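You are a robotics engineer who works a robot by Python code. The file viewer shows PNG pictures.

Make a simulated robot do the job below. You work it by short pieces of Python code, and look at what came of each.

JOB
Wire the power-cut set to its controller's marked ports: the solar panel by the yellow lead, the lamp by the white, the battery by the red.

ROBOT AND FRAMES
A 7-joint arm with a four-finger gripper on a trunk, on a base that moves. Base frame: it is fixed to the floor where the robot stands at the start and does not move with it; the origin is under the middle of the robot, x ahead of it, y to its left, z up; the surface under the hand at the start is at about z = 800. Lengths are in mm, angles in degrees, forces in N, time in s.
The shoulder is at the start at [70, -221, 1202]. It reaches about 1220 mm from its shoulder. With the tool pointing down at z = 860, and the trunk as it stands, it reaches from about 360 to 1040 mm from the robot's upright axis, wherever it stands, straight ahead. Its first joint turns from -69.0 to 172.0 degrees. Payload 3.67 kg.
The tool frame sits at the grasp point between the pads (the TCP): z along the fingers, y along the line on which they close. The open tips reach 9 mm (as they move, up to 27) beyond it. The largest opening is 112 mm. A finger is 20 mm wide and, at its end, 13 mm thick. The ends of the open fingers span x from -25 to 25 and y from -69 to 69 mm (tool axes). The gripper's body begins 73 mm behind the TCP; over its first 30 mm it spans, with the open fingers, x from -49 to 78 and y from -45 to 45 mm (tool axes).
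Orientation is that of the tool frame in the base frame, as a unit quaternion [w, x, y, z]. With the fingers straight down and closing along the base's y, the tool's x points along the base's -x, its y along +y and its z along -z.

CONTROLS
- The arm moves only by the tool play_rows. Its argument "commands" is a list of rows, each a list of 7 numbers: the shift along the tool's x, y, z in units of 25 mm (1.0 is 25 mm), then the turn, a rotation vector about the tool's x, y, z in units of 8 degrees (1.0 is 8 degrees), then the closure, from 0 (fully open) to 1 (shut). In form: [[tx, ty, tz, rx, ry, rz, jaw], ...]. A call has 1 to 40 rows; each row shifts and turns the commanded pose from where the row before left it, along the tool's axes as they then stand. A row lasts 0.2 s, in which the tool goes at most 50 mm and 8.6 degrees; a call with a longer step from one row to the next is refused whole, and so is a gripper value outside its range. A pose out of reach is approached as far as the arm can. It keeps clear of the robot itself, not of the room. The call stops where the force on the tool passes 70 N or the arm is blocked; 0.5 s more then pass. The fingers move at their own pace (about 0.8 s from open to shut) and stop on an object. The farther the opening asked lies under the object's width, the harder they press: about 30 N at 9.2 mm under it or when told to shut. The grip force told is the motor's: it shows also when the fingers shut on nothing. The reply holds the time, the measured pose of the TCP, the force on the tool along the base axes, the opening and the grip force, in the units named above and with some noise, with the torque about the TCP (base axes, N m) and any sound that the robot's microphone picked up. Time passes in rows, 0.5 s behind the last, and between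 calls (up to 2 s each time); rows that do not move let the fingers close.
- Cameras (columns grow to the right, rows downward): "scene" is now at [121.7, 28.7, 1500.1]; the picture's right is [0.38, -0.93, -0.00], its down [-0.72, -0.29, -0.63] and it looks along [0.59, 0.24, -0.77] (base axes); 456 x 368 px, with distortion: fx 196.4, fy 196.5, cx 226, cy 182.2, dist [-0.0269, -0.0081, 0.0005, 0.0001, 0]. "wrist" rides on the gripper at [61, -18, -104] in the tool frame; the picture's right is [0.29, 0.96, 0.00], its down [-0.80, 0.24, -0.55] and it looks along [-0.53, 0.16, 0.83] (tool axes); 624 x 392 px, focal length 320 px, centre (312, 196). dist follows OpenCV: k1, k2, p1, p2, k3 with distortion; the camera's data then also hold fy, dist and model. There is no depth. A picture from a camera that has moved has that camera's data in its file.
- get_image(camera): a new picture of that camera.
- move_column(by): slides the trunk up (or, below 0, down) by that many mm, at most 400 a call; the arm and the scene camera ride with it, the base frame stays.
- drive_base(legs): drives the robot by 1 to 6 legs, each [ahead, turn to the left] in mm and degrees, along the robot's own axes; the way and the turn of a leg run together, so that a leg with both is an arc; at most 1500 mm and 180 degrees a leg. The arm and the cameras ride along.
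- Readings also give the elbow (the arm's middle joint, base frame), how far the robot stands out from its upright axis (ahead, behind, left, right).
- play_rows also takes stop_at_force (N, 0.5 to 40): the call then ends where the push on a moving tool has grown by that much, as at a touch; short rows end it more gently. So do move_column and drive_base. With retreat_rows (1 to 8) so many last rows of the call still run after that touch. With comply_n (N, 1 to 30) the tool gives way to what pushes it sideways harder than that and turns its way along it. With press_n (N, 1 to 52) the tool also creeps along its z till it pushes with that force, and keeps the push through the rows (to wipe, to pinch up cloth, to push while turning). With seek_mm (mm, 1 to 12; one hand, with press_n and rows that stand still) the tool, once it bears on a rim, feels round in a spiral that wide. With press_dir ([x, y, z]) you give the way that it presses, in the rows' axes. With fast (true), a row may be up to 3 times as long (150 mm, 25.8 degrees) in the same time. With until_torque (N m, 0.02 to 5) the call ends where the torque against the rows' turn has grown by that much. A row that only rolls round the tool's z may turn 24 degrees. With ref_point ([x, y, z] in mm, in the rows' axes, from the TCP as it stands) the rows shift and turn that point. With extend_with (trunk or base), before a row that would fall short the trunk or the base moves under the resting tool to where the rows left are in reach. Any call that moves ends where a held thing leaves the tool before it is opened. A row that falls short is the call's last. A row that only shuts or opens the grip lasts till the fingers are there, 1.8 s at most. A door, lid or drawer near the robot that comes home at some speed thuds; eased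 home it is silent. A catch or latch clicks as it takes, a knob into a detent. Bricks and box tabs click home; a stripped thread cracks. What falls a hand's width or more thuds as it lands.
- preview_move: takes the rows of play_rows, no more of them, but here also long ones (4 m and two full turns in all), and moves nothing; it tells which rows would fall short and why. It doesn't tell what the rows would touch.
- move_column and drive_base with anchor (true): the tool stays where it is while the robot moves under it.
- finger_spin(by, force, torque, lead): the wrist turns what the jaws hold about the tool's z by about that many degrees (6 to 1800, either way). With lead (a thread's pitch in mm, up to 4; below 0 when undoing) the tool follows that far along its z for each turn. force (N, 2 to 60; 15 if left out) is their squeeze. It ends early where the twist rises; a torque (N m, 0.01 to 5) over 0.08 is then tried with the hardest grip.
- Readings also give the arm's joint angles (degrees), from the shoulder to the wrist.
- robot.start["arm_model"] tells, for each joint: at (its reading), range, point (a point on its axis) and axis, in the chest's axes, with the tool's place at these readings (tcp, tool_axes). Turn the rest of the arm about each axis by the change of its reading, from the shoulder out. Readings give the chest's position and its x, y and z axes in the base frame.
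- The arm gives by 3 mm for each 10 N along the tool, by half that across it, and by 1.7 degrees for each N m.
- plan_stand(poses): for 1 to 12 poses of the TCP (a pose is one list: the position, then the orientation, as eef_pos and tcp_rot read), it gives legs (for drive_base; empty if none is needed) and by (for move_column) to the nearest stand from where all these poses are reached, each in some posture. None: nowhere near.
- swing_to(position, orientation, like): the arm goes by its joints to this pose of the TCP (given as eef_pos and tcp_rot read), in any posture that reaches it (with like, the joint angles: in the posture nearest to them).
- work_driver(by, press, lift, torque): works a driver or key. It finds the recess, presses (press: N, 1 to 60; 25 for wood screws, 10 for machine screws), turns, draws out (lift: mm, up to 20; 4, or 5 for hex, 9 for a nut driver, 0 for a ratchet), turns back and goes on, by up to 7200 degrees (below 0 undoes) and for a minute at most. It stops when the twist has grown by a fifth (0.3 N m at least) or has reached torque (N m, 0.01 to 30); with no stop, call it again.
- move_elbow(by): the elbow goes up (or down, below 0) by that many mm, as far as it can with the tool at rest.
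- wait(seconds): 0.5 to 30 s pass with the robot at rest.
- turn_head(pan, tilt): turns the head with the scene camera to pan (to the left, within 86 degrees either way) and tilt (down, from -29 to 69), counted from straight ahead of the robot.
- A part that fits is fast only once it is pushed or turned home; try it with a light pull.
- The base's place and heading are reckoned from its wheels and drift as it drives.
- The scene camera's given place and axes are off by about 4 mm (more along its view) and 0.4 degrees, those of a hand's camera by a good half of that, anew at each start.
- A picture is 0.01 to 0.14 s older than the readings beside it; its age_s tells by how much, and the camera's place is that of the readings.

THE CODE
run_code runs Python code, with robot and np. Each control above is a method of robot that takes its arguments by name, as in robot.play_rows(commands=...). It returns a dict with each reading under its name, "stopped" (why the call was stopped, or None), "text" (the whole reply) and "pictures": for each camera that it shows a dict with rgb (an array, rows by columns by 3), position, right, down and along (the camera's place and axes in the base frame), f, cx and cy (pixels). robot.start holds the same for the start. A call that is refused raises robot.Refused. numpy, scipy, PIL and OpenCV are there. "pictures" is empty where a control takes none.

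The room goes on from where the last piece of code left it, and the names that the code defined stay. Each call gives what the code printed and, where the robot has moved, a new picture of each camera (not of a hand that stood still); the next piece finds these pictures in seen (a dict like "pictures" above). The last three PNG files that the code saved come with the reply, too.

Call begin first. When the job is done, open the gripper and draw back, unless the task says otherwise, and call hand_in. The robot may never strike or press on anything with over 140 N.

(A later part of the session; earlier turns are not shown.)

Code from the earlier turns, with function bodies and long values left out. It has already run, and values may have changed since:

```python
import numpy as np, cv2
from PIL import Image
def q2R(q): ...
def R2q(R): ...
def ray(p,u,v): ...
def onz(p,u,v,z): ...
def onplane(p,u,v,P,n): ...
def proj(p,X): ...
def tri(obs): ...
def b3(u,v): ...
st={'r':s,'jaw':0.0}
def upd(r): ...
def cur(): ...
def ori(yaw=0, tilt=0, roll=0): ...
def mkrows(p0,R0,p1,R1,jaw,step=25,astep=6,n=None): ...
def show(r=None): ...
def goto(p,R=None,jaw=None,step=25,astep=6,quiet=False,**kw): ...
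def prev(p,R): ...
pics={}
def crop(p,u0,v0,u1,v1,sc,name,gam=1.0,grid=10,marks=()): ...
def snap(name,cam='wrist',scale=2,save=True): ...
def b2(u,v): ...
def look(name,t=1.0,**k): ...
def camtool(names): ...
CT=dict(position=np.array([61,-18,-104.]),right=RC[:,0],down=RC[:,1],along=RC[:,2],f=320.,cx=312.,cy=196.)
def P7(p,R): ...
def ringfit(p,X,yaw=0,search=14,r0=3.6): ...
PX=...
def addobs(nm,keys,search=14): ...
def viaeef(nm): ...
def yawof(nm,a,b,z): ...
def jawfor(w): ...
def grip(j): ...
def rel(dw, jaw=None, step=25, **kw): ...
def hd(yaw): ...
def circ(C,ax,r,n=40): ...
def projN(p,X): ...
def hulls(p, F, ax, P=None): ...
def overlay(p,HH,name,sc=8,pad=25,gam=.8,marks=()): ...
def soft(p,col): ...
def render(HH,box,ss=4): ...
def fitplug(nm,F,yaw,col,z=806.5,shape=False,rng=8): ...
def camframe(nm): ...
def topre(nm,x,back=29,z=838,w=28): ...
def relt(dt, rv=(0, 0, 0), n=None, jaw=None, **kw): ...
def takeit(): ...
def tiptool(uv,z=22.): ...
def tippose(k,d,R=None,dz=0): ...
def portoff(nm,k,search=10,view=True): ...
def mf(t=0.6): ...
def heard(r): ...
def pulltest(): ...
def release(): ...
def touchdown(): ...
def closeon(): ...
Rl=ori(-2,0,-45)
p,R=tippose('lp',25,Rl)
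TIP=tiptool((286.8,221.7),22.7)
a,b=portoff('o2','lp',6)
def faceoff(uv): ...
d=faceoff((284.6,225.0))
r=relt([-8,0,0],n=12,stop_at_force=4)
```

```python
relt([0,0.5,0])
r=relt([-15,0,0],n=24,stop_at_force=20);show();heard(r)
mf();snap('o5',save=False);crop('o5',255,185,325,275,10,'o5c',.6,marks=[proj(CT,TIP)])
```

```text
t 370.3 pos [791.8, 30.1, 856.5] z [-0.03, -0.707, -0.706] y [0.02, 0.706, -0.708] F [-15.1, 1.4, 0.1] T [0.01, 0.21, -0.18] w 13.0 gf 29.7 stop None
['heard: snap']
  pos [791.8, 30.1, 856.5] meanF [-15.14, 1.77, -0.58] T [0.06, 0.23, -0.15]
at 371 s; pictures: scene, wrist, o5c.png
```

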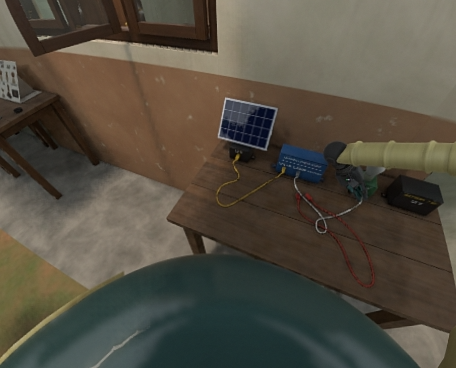

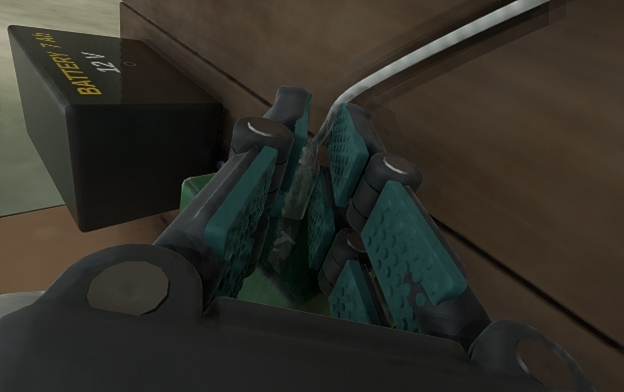

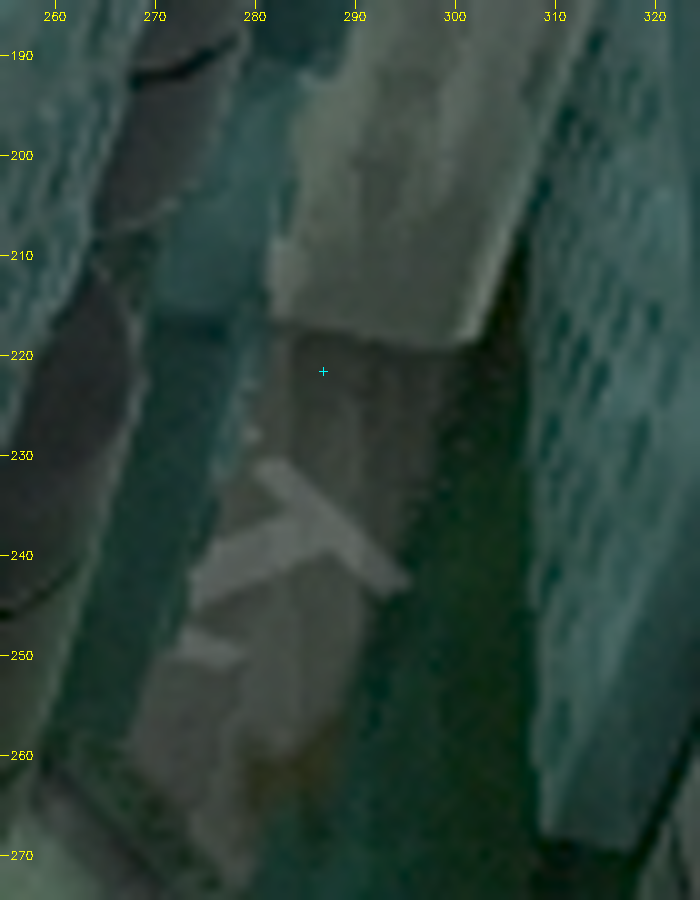

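```python
relt([4.5,0,0]);mf();pulltest()
grip(jawfor(20));grip(jawfor(32));show()
relt([6,0,0]);relt([20,0,-35],n=5,stop_at_force=5);show()
goto([720,50,920],ori(-2,0,-20),quiet=True,stop_at_force=6)
goto([740,20,900],ori(-2,15),jaw=jawfor(90),quiet=True);look('v3',save=False);crop('v3',200,90,400,290,4,'v3c',.6)
goto([680,230,930],ori(10,0),jaw=0,quiet=True);look('r1')
snap('sc6','scene',save=False);crop('sc6',260,140,440,310,5,'sc6c',.8)
```

```text
pos [791.7, 30.0, 856.3] meanF [-4.59, -0.08, -1.5] T [0.02, 0.08, -0.06]
  pos [791.7, 30.0, 856.3] meanF [-4.11, 0.2, -0.99] T [0.0, 0.1, -0.11]
  pos [791.6, 30.0, 856.1] meanF [-1.99, 0.18, 0.69] T [0.04, 0.02, 0.0]
  pos [791.6, 30.1, 856.0] meanF [0.73, -1.33, 1.24] T [-0.09, -0.08, -0.07]
  pos [791.6, 30.1, 856.0] meanF [0.92, -1.98, 1.85] T [-0.08, -0.08, -0.04]
  pos [791.5, 29.9, 856.1] meanF [4.15, -1.1, -0.86] T [0.02, -0.04, 0.02]
  pos [791.7, 30.1, 856.2] meanF [-1.67, -1.66, -1.17] T [0.01, 0.04, -0.13]
t 379.1 pos [792.6, 29.4, 857.2] z [-0.025, -0.708, -0.706] y [0.024, 0.706, -0.708] F [0.2, 0.0, -0.1] T [-0.01, 0.01, 0.0] w 32.1 gf 0.0 stop None
t 381.7 pos [765.6, 56.4, 880.6] z [-0.025, -0.708, -0.706] y [0.024, 0.706, -0.708] F [-0.6, 0.2, 0.3] T [0.01, 0.0, 0.01] w 32.1 gf 0.1 stop None
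at 390 s; pictures: scene, wrist, v3c.png, r1.png, sc6c.png
```

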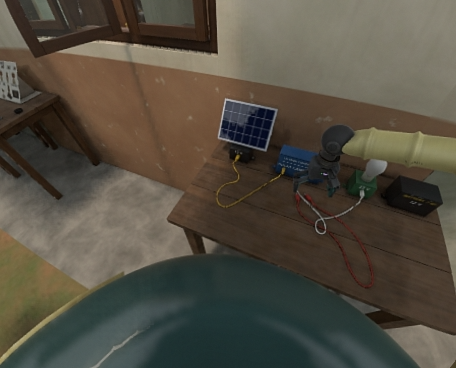

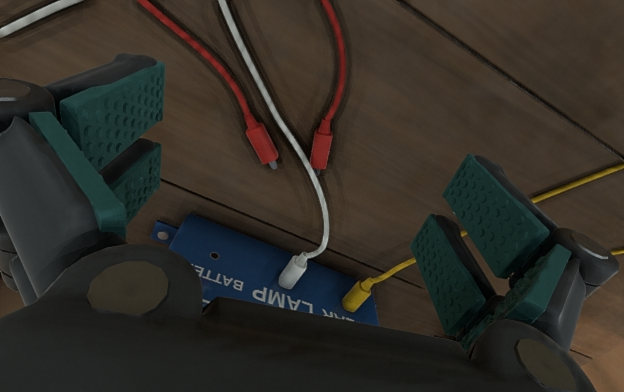

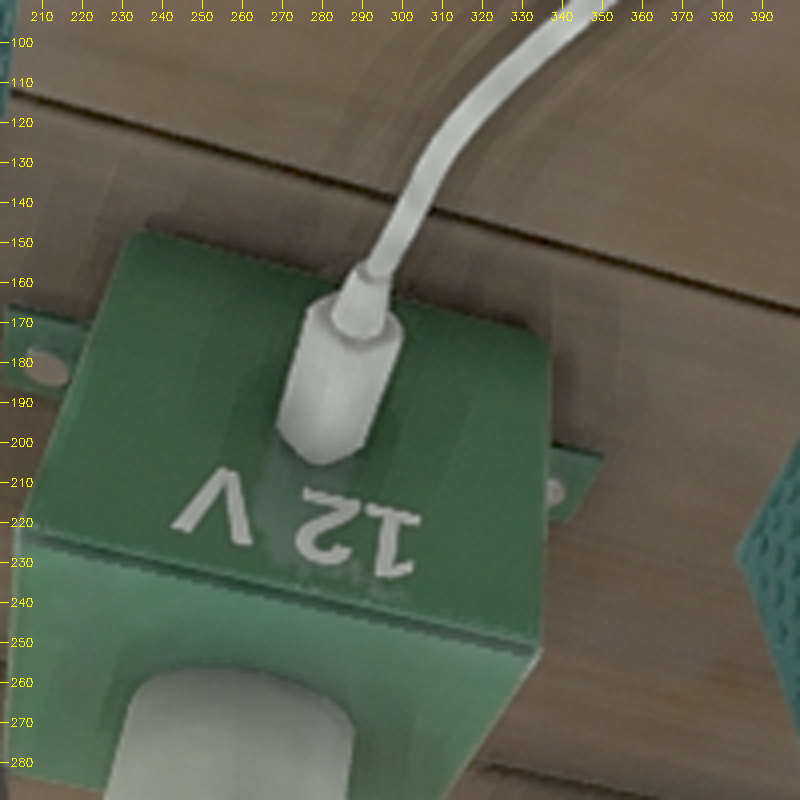

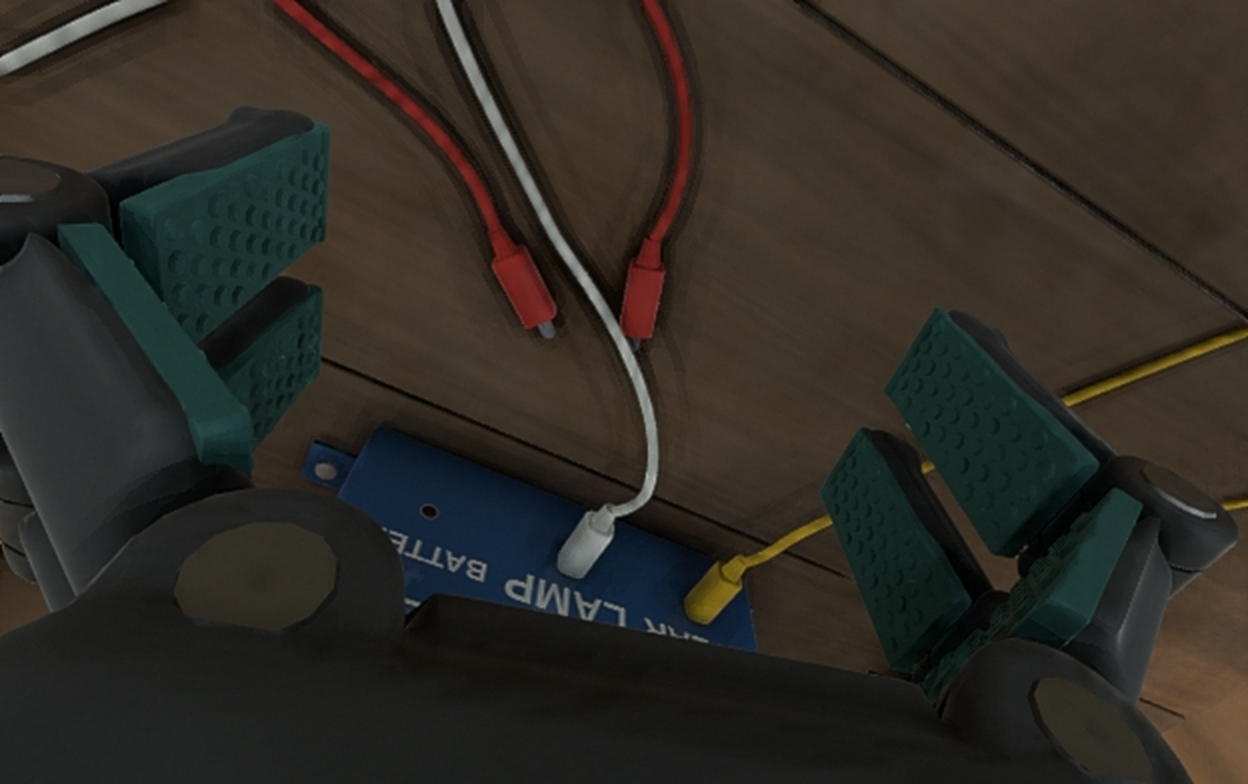

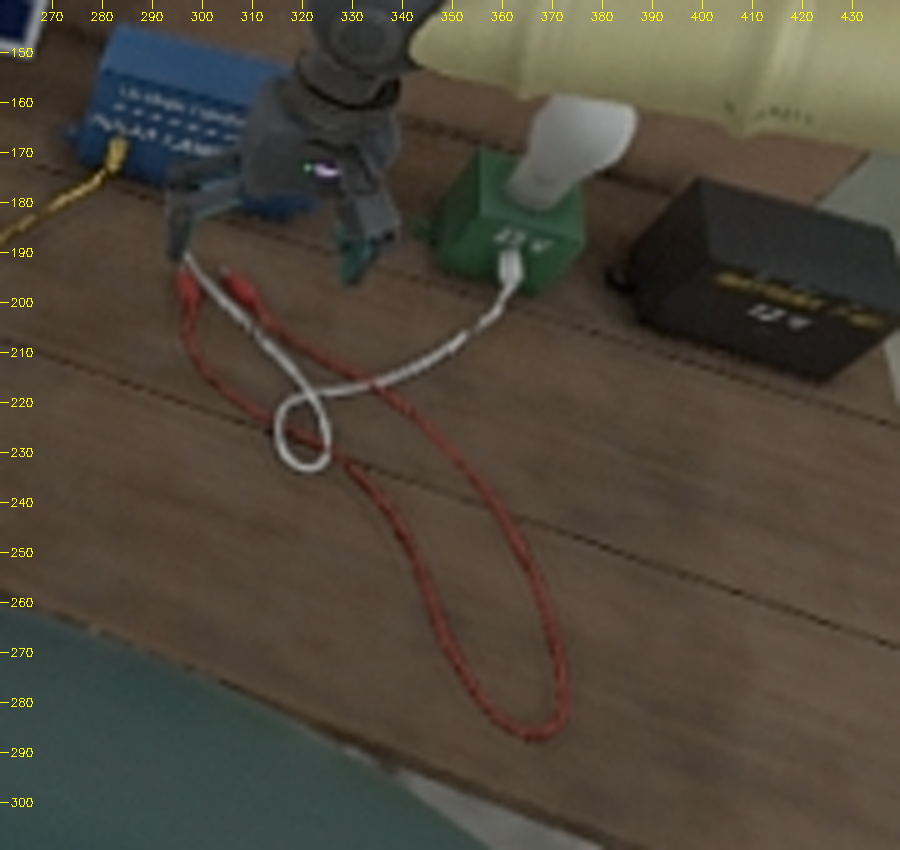

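```python
def ortho(nm,x0,x1,y0,y1,z=804,sc=4,name=None,polys=()):
    p=pics[nm]
    xs=np.arange(x1,x0,-1/sc);ys=np.arange(y1,y0,-1/sc)
    X,Y=np.meshgrid(xs,ys,indexing='ij');P=np.stack([X,Y,np.full_like(X,z)],-1).reshape(-1,3)
    uv=projN(p,P).astype(np.float32).reshape(len(xs),len(ys),2)
    a=cv2.remap(p['rgb'],uv[...,0],uv[...,1],cv2.INTER_CUBIC);a=np.ascontiguousarray(((a/255.)**.75*255).astype(np.uint8))
    for x in range((x0//20+1)*20,x1,20):
        r=int((x1-x)*sc);cv2.line(a,(0,r),(10,r),(255,255,0));cv2.putText(a,str(x),(12,r+4),0,.4,(255,255,0))
    for y in range((y0//20+1)*20,y1,20):
        c=int((y1-y)*sc);cv2.line(a,(c,0),(c,10),(255,255,0));cv2.putText(a,str(y),(c-12,22),0,.4,(255,255,0))
    for Q in polys: cv2.polylines(a,[np.array([[(y1-q[1])*sc,(x1-q[0])*sc] for q in Q],np.int32)],True,(0,255,0))
    Image.fromarray(a).save((name or nm+'_top')+'.png')
goto([730,240,930],ori(10,-22),jaw=0,quiet=True);look('r2',save=False)
ortho('r1',620,820,150,330);ortho('r2',600,820,130,330)
```

```text
at 393 s; pictures: scene, wrist, r1_top.png, r2_top.png
```

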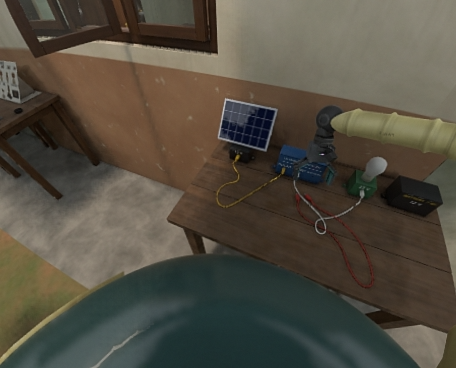

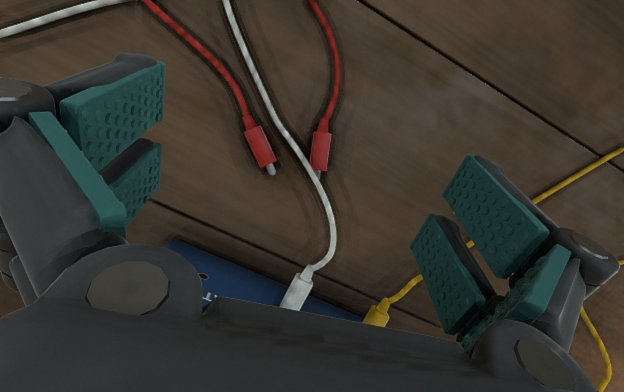

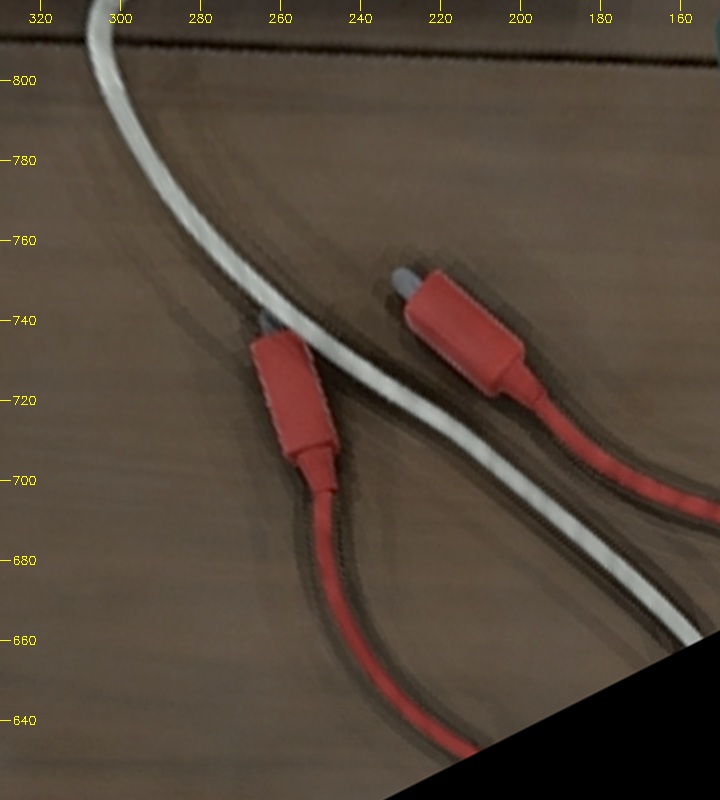

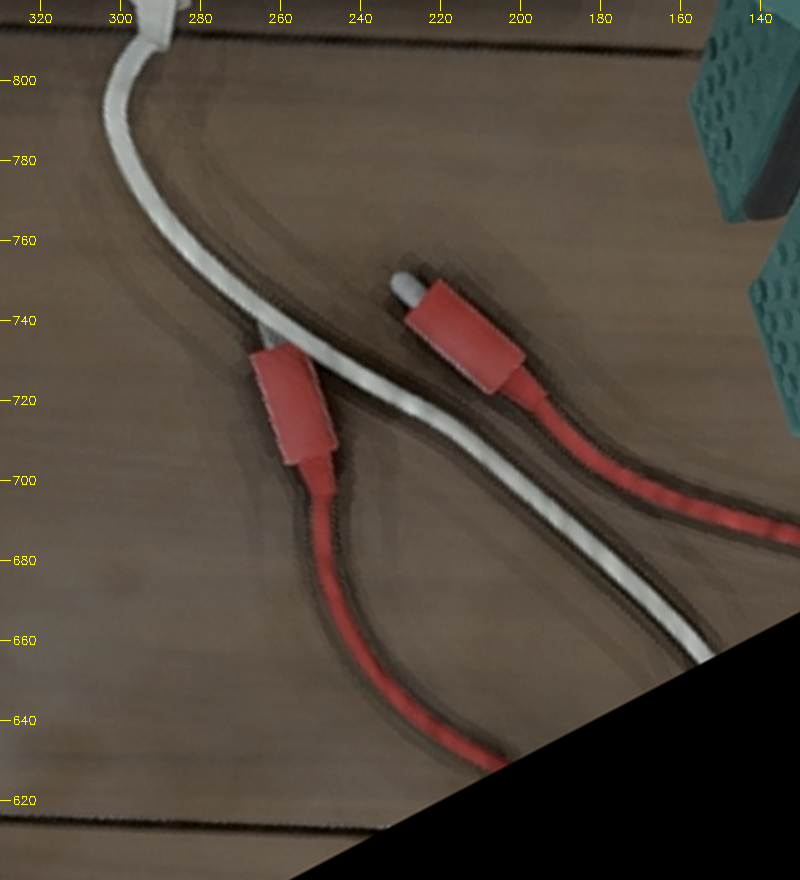

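```python
Fg=np.array([744,223,0])
goto([*(Fg-hd(50)*10)[:2],900],ori(50),jaw=jawfor(50),quiet=True)
goto([*(Fg-hd(50)*10)[:2],868],ori(50));look('p1',save=False);print(st['r']['joint angles'])
x=fitplug('p1',Fg,50,'r',rng=4);print(x)
def foot(T,yaw,w,th=13):
    R=ori(yaw);out=[]
    for xa,xb in((5,25),(-25,-5)):
        for sgn in(1,-1):
            out.append([T+R@np.array([a,sgn*b,0]) for a,b in((xa,w/2),(xb,w/2),(xb,w/2+th),(xa,w/2+th))])
    return out
T=np.array([x[0],x[1],0])+hd(x[2])*9-ori(x[2])[:,1]*3
ortho('p1',680,800,170,290,sc=6,polys=foot(T,x[2],22))
```

```text
t 396.3 pos [737.5, 215.4, 868.1] z [-0.0, -0.004, -1.0] y [-0.768, 0.641, -0.003] F [-0.7, -1.0, 0.4] T [-0.01, -0.02, -0.03] w 50.3 gf 0.0 stop None
[97.7, 38.8, 67.0, 108.2, 90.1, 71.2, -162.6]
[744.25 225.43  49.44]
at 397 s; pictures: scene, wrist, p1_fit.png, p1_top.png
```

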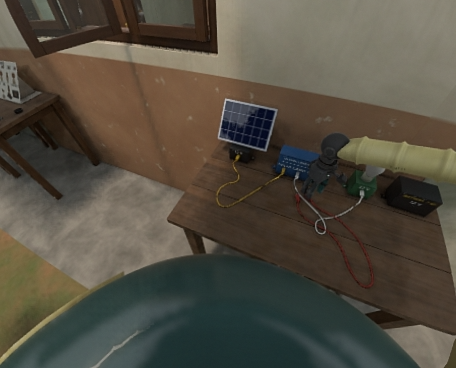

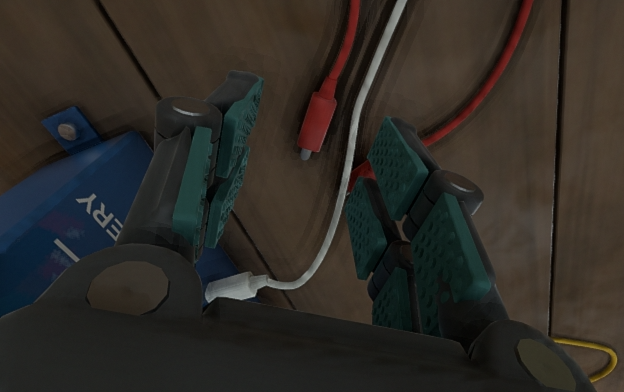

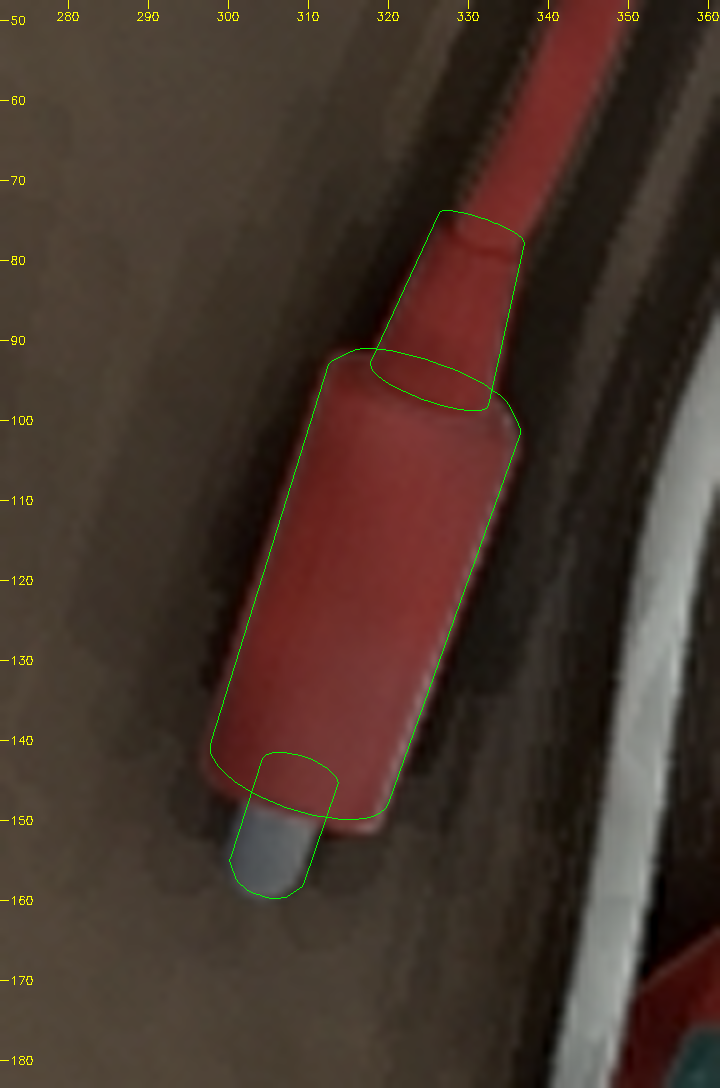

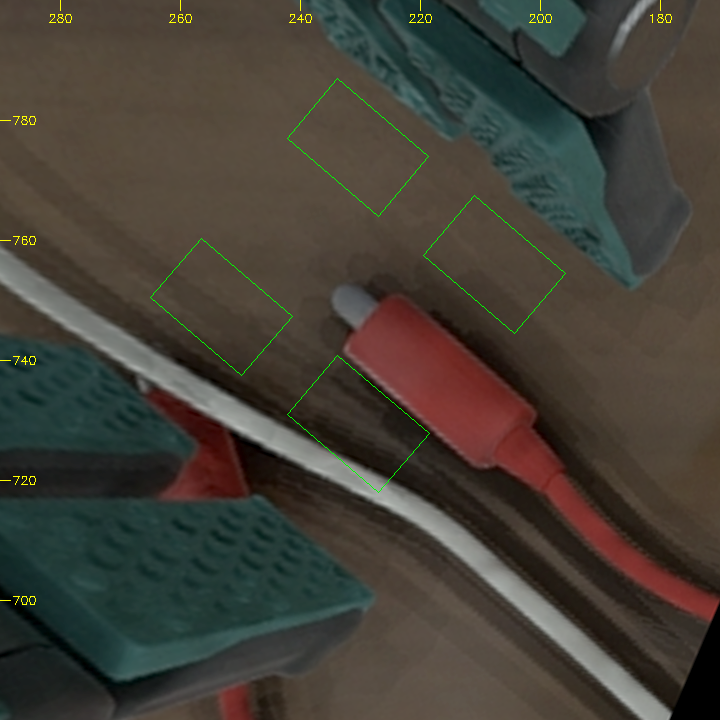

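```python
topre('p1',x,back=-20,z=850,w=24);relt([0,-2,0]);look('p2',0.6,save=False)
x=fitplug('p2',x[:2],x[2],'r',rng=2);Pc,Rc=camframe('p2');Ft=Rc.T@(np.array([x[0],x[1],806.5])-Pc);print(x,Pc,Ft)
relt([0,Ft[1]-2.5,12],stop_at_force=3,n=5);touchdown()
relt([Ft[0]-7,0,0],n=6,stop_at_force=3);show();look('p3',0.5,save=False);crop('p3',220,20,420,260,4,'p3c',.7)
```

```text
t 399.8 pos [755.3, 240.9, 851.4] z [-0.005, -0.004, -1.0] y [-0.757, 0.654, 0.001] F [-0.2, -1.2, -0.5] T [-0.03, 0.0, 0.03] w 24.3 gf 0.0 stop None
[744.41 225.31  48.93] [758.85 239.06 850.15] [19.67  1.96 43.73]
t 406.0 pos [757.5, 239.7, 830.1] z [-0.005, -0.004, -1.0] y [-0.757, 0.654, 0.001] F [-0.8, -0.3, 0.8] T [0.02, 0.0, 0.01] w 23.8 gf 0.2 stop stopped in row 15: the force on the tool changed by as much as was asked; the commanded pose now lies on the row's line, as far along as the tool got
t 408.1 pos [748.6, 230.0, 830.1] z [-0.005, -0.004, -1.0] y [-0.757, 0.654, 0.001] F [-1.0, -0.4, -0.2] T [-0.01, 0.02, 0.0] w 24.3 gf 0.0 stop None
at 409 s; pictures: scene, wrist, p2_fit.png, p3c.png
```

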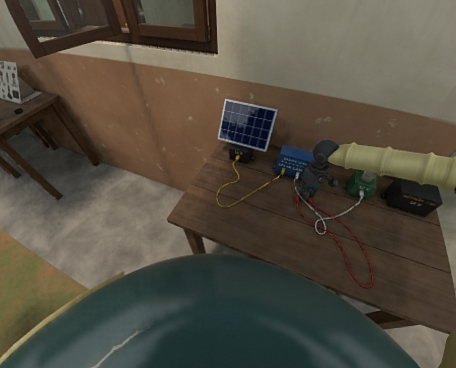

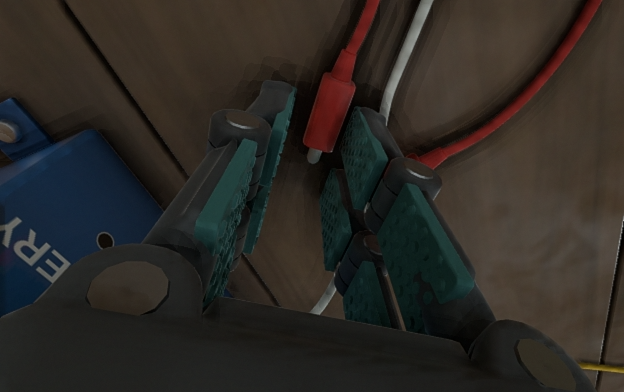

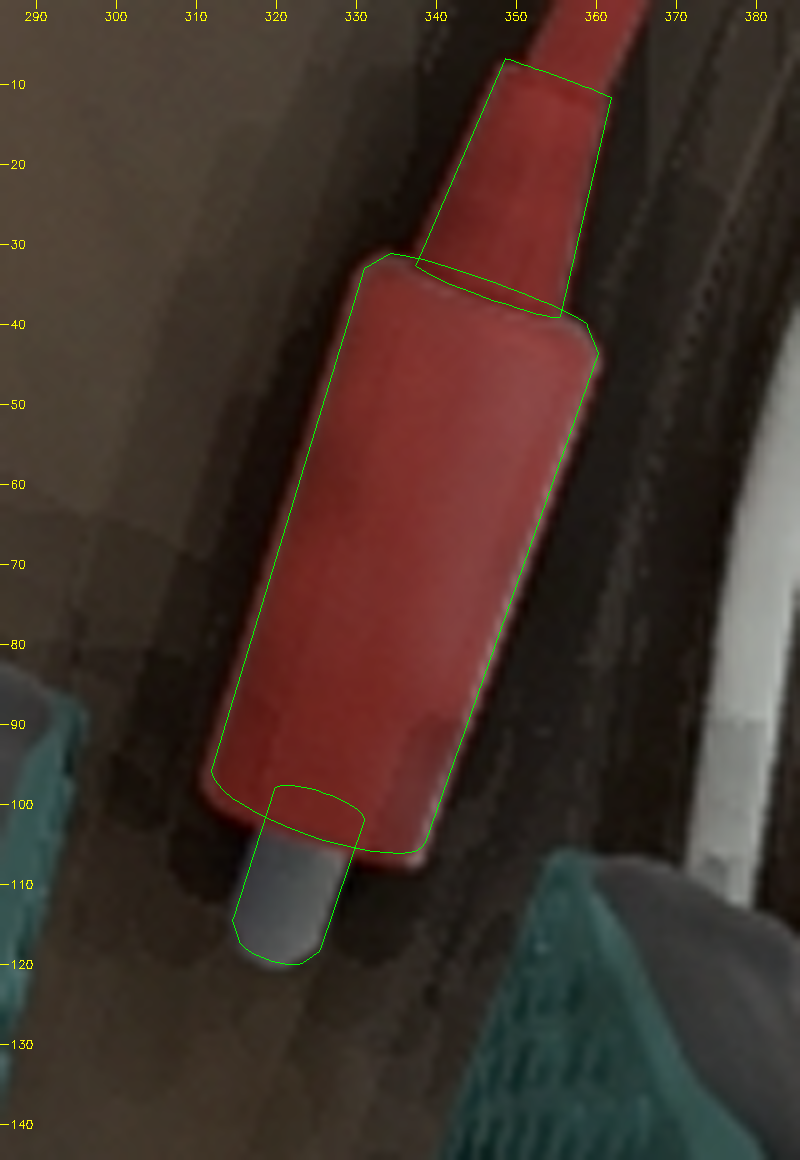

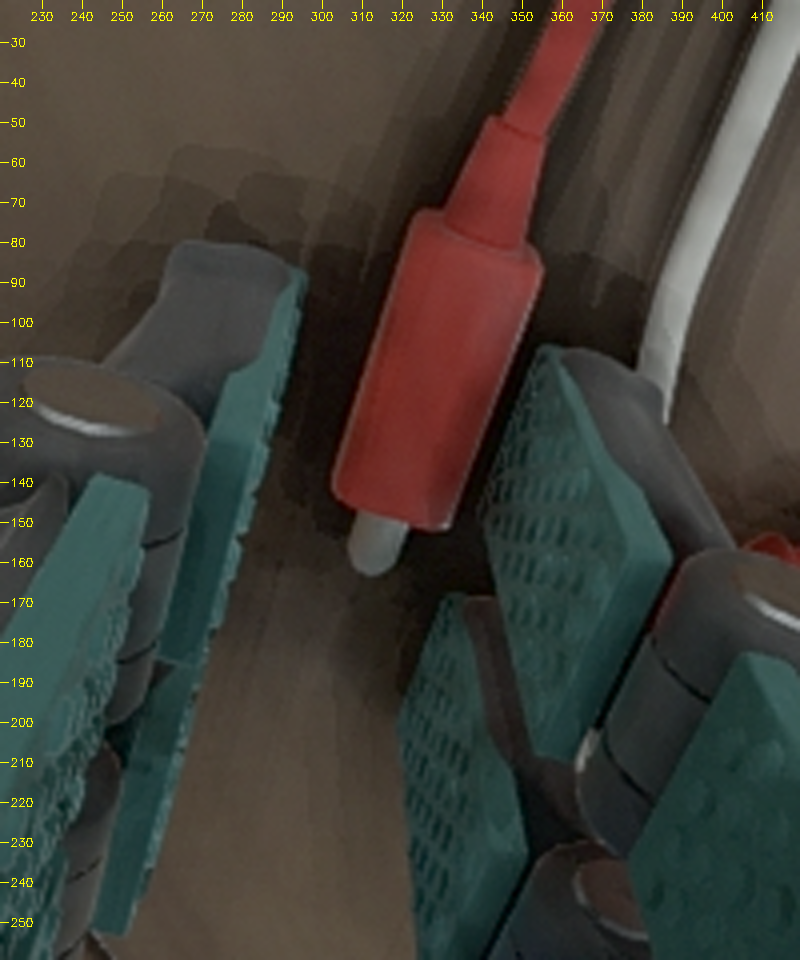

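```python
relt([0,1.8,0]);closeon()
relt([0,0,-70],n=7,stop_at_force=4);show()
goto([700,60,910],ori(-10),step=12,astep=5,stop_at_force=4)
goto([690,-200,880],ori(-45),step=12,astep=5,stop_at_force=4)
snap('sc7','scene',save=False);crop('sc7',260,140,456,310,5,'sc7c',.8)
print(st['r']['joint angles'],st['r']['elbow'])
```

```text
t 411.8 pos [747.7, 231.8, 829.7] z [-0.005, -0.002, -1.0] y [-0.757, 0.654, 0.002] F [0.4, -0.4, 0.7] T [0.01, -0.03, -0.02] w 13.0 gf 29.7 stop None
t 415.1 pos [748.8, 228.4, 899.6] z [-0.005, -0.002, -1.0] y [-0.757, 0.654, 0.002] F [-0.1, 0.8, 0.8] T [0.0, -0.01, -0.02] w 13.0 gf 30.2 stop None
t 422.6 pos [700.1, 61.3, 910.4] z [0.003, 0.008, -1.0] y [0.173, 0.985, 0.008] F [0.0, 0.1, 0.2] T [0.0, 0.01, -0.01] w 13.0 gf 29.8 stop None
t 434.2 pos [688.8, -199.1, 881.3] z [0.006, -0.0, -1.0] y [0.704, 0.71, 0.004] F [0.0, 0.7, 0.2] T [0.0, -0.01, -0.01] w 13.0 gf 29.8 stop None
[103.1, 75.9, 62.5, 105.2, 89.0, 74.8, -107.3] [264.3, -380.4, 1227.2]
at 434 s; pictures: scene, wrist, sc7c.png
```

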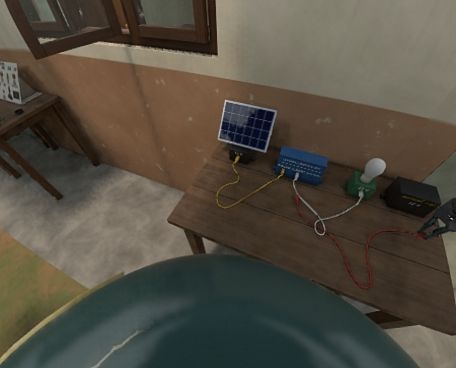

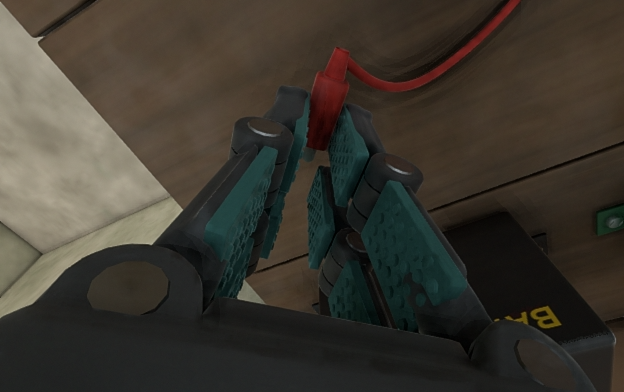

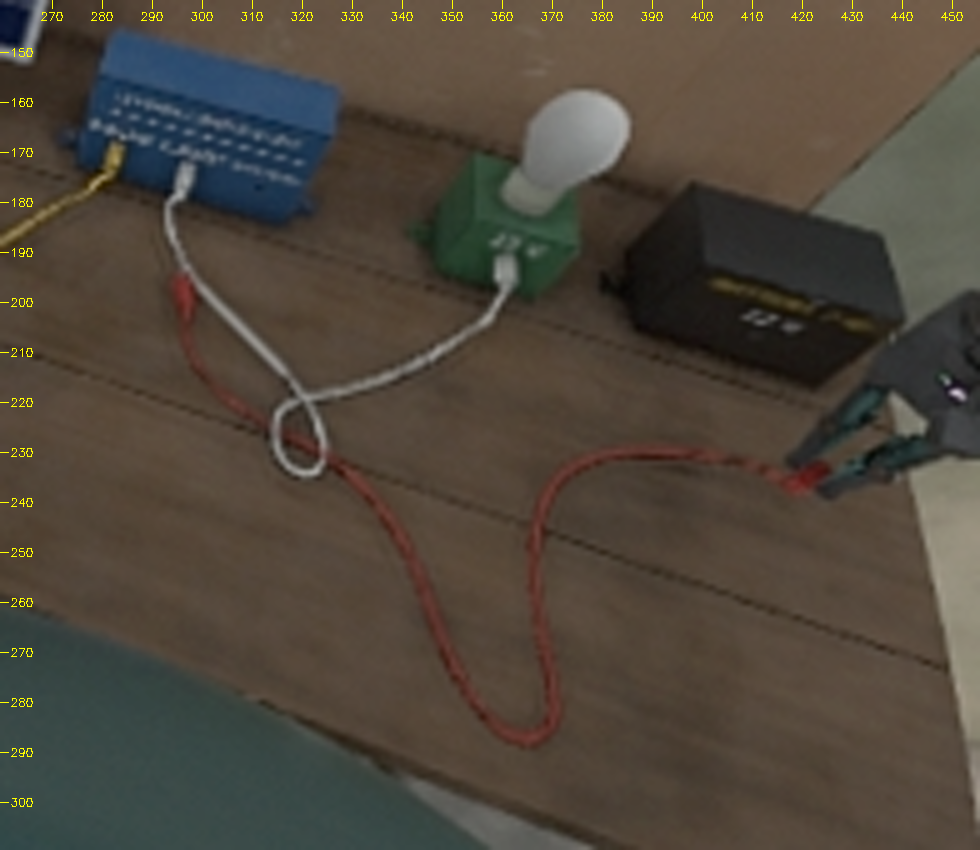

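```python
goto([690,-215,842],ori(-80),step=10,astep=5,stop_at_force=4)
r=relt([0,0,18],n=20,stop_at_force=2.5);show();relt([0,0,-0.7])
grip(jawfor(20));grip(jawfor(36));look('p4',0.6,save=False)
Pc,Rc=camframe('p4');Fg=Pc+Rc@[7,0,22]
x=fitplug('p4',Fg,-80,'r',rng=6);Ft=Rc.T@(np.array([x[0],x[1],806.5])-Pc);print(x,Pc,Ft)
```

```text
t 436.4 pos [689.2, -215.5, 842.8] z [-0.006, -0.0, -1.0] y [0.986, 0.169, -0.006] F [-0.2, -0.7, -0.3] T [-0.01, 0.01, 0.0] w 13.0 gf 29.9 stop None
t 440.2 pos [690.9, -215.2, 832.4] z [-0.004, -0.002, -1.0] y [0.985, 0.17, -0.004] F [0.2, 0.8, 0.2] T [0.03, -0.04, 0.02] w 13.0 gf 29.4 stop stopped in row 16: the force on the tool changed by as much as was asked; the commanded pose now lies on the row's line, as far along as the tool got
[ 688.31 -208.46  -80.3 ] [ 690.1  -214.94  831.99] [ 6.63 -0.53 25.51]
at 442 s; pictures: scene, wrist, p4_fit.png
```

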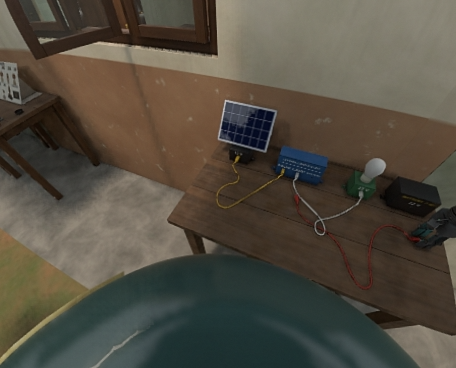

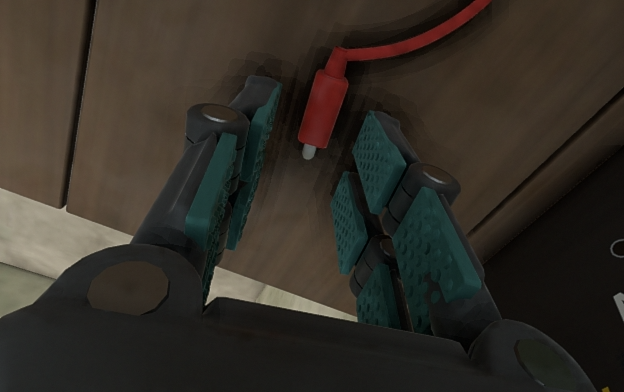

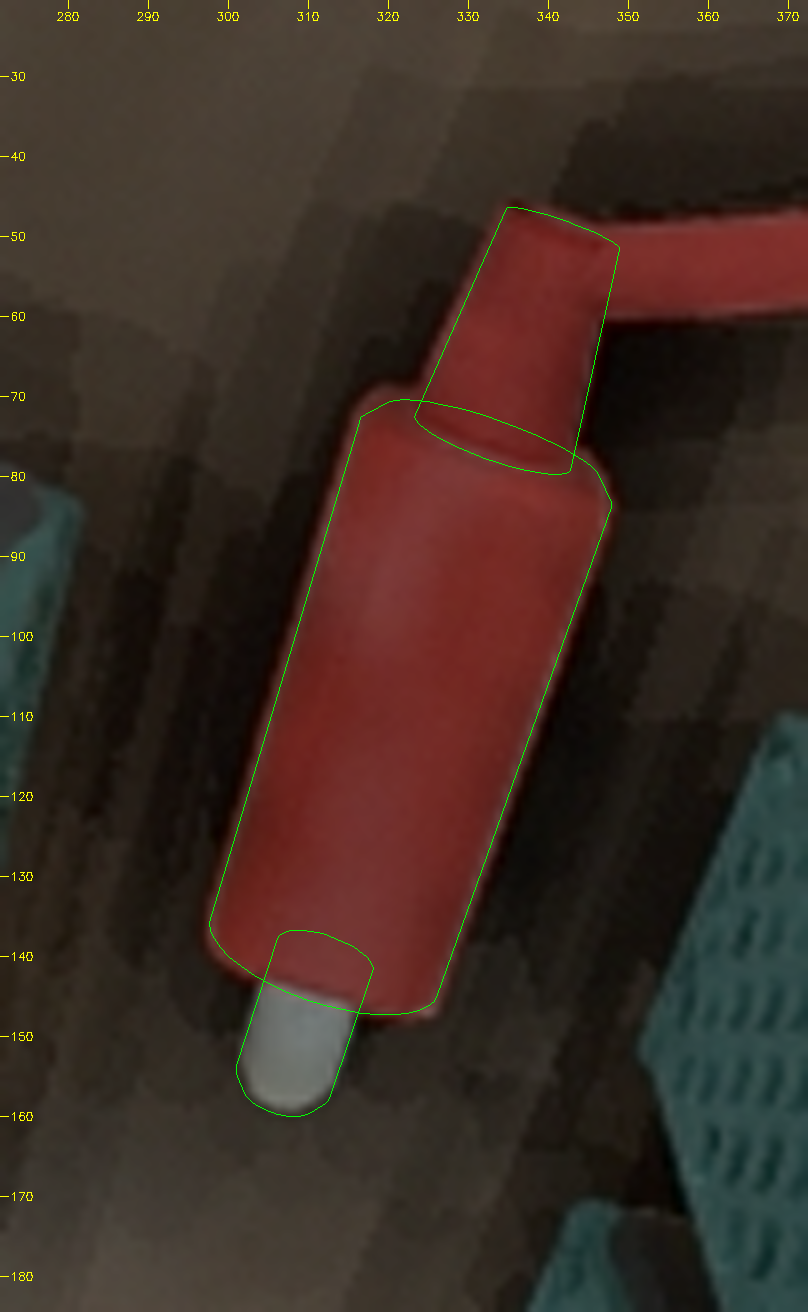

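```python
closeon();relt([0,0,-3]);p,R=cur()
rear=p+R@[45,0,0]
goto(rear+[-30,-25,0]+hd(-120)*45,ori(-120),step=8,astep=4,stop_at_force=4)
r=relt([0,0,8],n=10,stop_at_force=2.5);show();relt([0,0,-0.7])
grip(jawfor(20));grip(jawfor(44));look('p5',0.6,save=False)
Pc,Rc=camframe('p5');Fg=Pc+Rc@[7,0,22]
x=fitplug('p5',Fg,-120,'r',rng=4);Ft=Rc.T@(np.array([x[0],x[1],806.5])-Pc);print(x,Pc,Ft)
```

```text
t 444.7 pos [690.1, -215.8, 833.6] z [-0.006, 0.002, -1.0] y [0.985, 0.171, -0.005] F [0.5, 0.4, -0.1] T [0.01, -0.02, 0.0] w 13.3 gf 30.0 stop None
t 448.1 pos [629.2, -234.6, 835.4] z [0.005, -0.004, -1.0] y [0.866, -0.5, 0.006] F [0.4, 0.5, -0.4] T [0.0, 0.0, -0.01] w 13.3 gf 29.5 stop None
t 449.7 pos [629.4, -234.1, 835.4] z [0.002, -0.003, -1.0] y [0.866, -0.5, 0.003] F [0.2, -0.2, -0.2] T [0.0, -0.01, 0.0] w 13.3 gf 30.1 stop stopped in row 5: the force on the tool changed by as much as was asked; the commanded pose now lies on the row's line, as far along as the tool got
[ 633.41 -229.09 -119.48] [ 630.09 -234.18  836.39] [ 6.13  0.21 29.88]
at 452 s; pictures: scene, wrist, p5_fit.png
```

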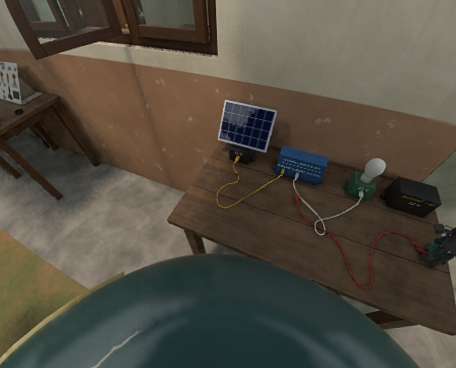

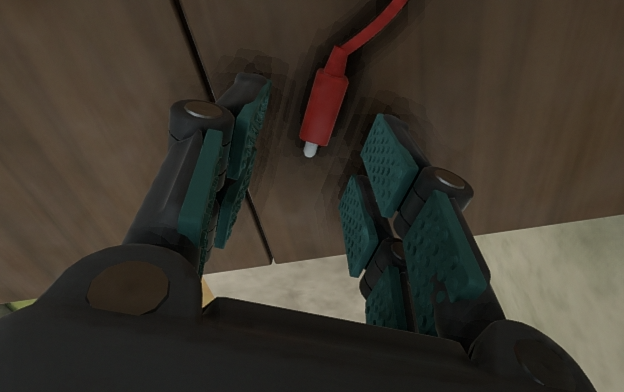

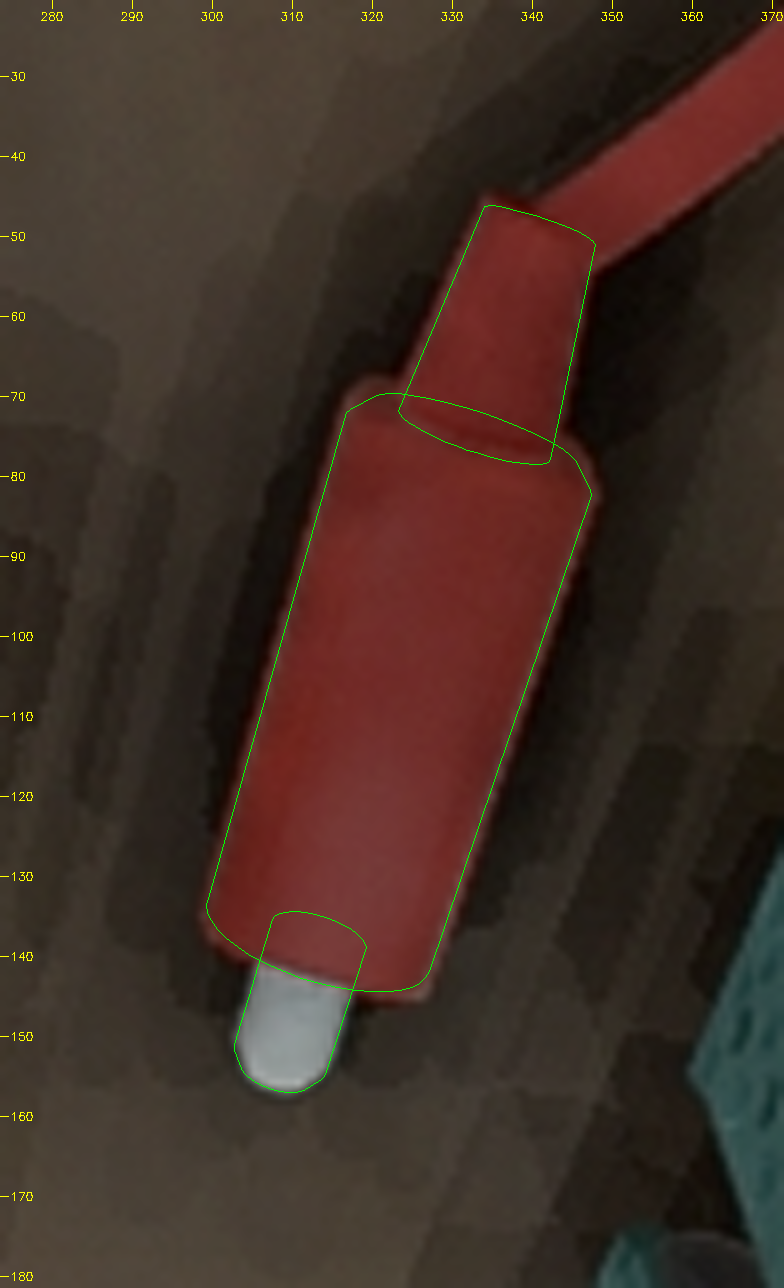

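```python
relt([36,0,-2],n=6,stop_at_force=4);touchdown();look('p6',0.6,save=False)
Pc,Rc=camframe('p6');zt=Pc[2]-22.3
x=fitplug('p6',x[:2],x[2],'r',z=zt,rng=4);Ft=Rc.T@(np.array([x[0],x[1],zt])-Pc);print(x,Pc,Ft)
```

```text
t 457.6 pos [647.3, -202.9, 830.2] z [0.004, -0.002, -1.0] y [0.866, -0.5, 0.004] F [0.0, -0.1, 0.5] T [-0.03, 0.0, 0.01] w 44.2 gf 0.2 stop stopped in row 15: the force on the tool changed by as much as was asked; the commanded pose now lies on the row's line, as far along as the tool got
[ 633.77 -228.58 -119.21] [ 649.15 -202.08  828.92] [-30.62  -0.14  22.33]
at 459 s; pictures: scene, wrist, p6_fit.png
```

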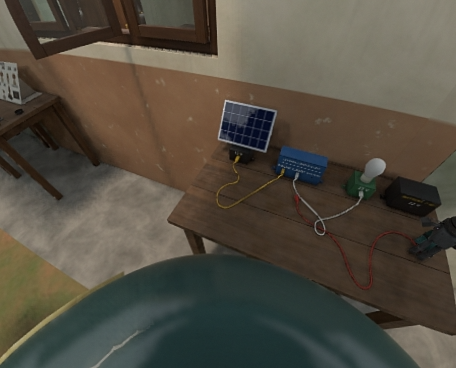

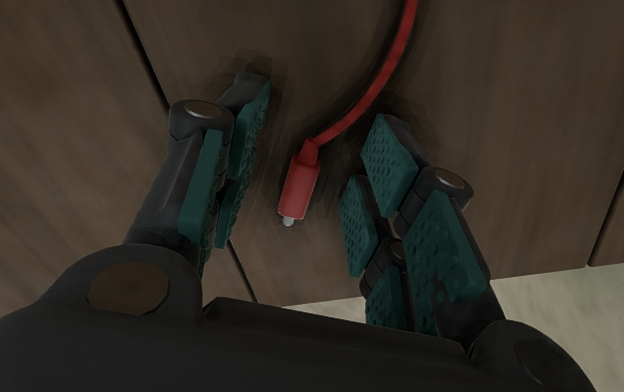

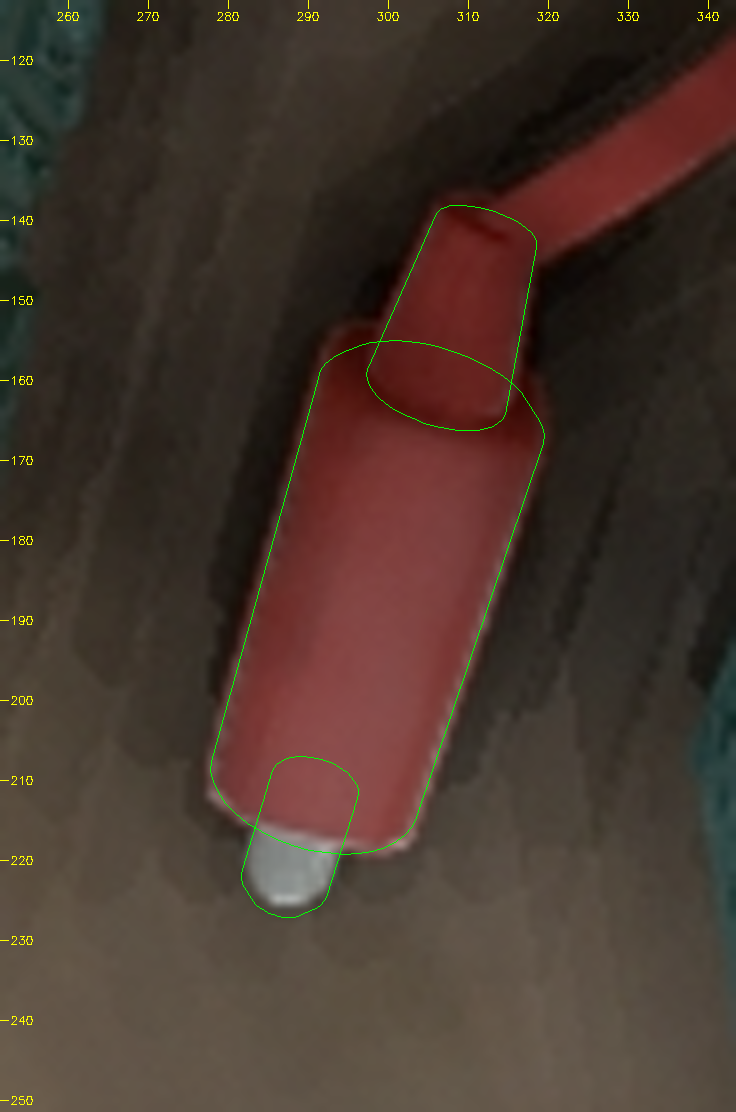

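```python
grip(jawfor(30));closeon()
relt([0,0,-45],n=5,stop_at_force=5);look('q0',0.6,save=False);crop('q0',260,120,350,240,8,'q0c',.8)
PX['bp']=np.array([813,-184,839.3])
goto([680,-180,880],ori(-60),step=10,astep=5,quiet=True,stop_at_force=4)
p,R=tippose('bp',70,dz=10);goto(p,R,step=10,astep=5,quiet=True,stop_at_force=4)
p,R=tippose('bp',35);goto(p,R,step=8,stop_at_force=4);look('q1');show()
a,b=portoff('q1','bp')
```

```text
t 461.8 pos [647.7, -204.1, 829.1] z [0.005, -0.004, -1.0] y [0.866, -0.5, 0.006] F [-0.1, -0.2, 0.6] T [0.02, 0.02, -0.02] w 13.2 gf 28.4 stop None
t 472.6 pos [741.1, -181.6, 862.1] z [0.004, -0.0, -1.0] y [0.04, 0.999, 0.0] F [0.5, 0.6, -0.3] T [-0.03, 0.01, 0.01] w 13.2 gf 28.9 stop None
t 473.6 pos [740.6, -181.4, 862.4] z [0.008, 0.002, -1.0] y [0.04, 0.999, 0.002] F [0.3, 0.2, -0.3] T [0.02, 0.0, -0.02] w 13.2 gf 29.0 stop None
q1 ring [271.52 270.62] 3.55 41.9 world [ 812.99 -184.18  841.11] off(tool, face known) [-34.35   0.12  -1.88] off(height known) [-36.37   0.38   0.  ]
at 474 s; pictures: scene, wrist, q0c.png, q1.png, q1c.png
```

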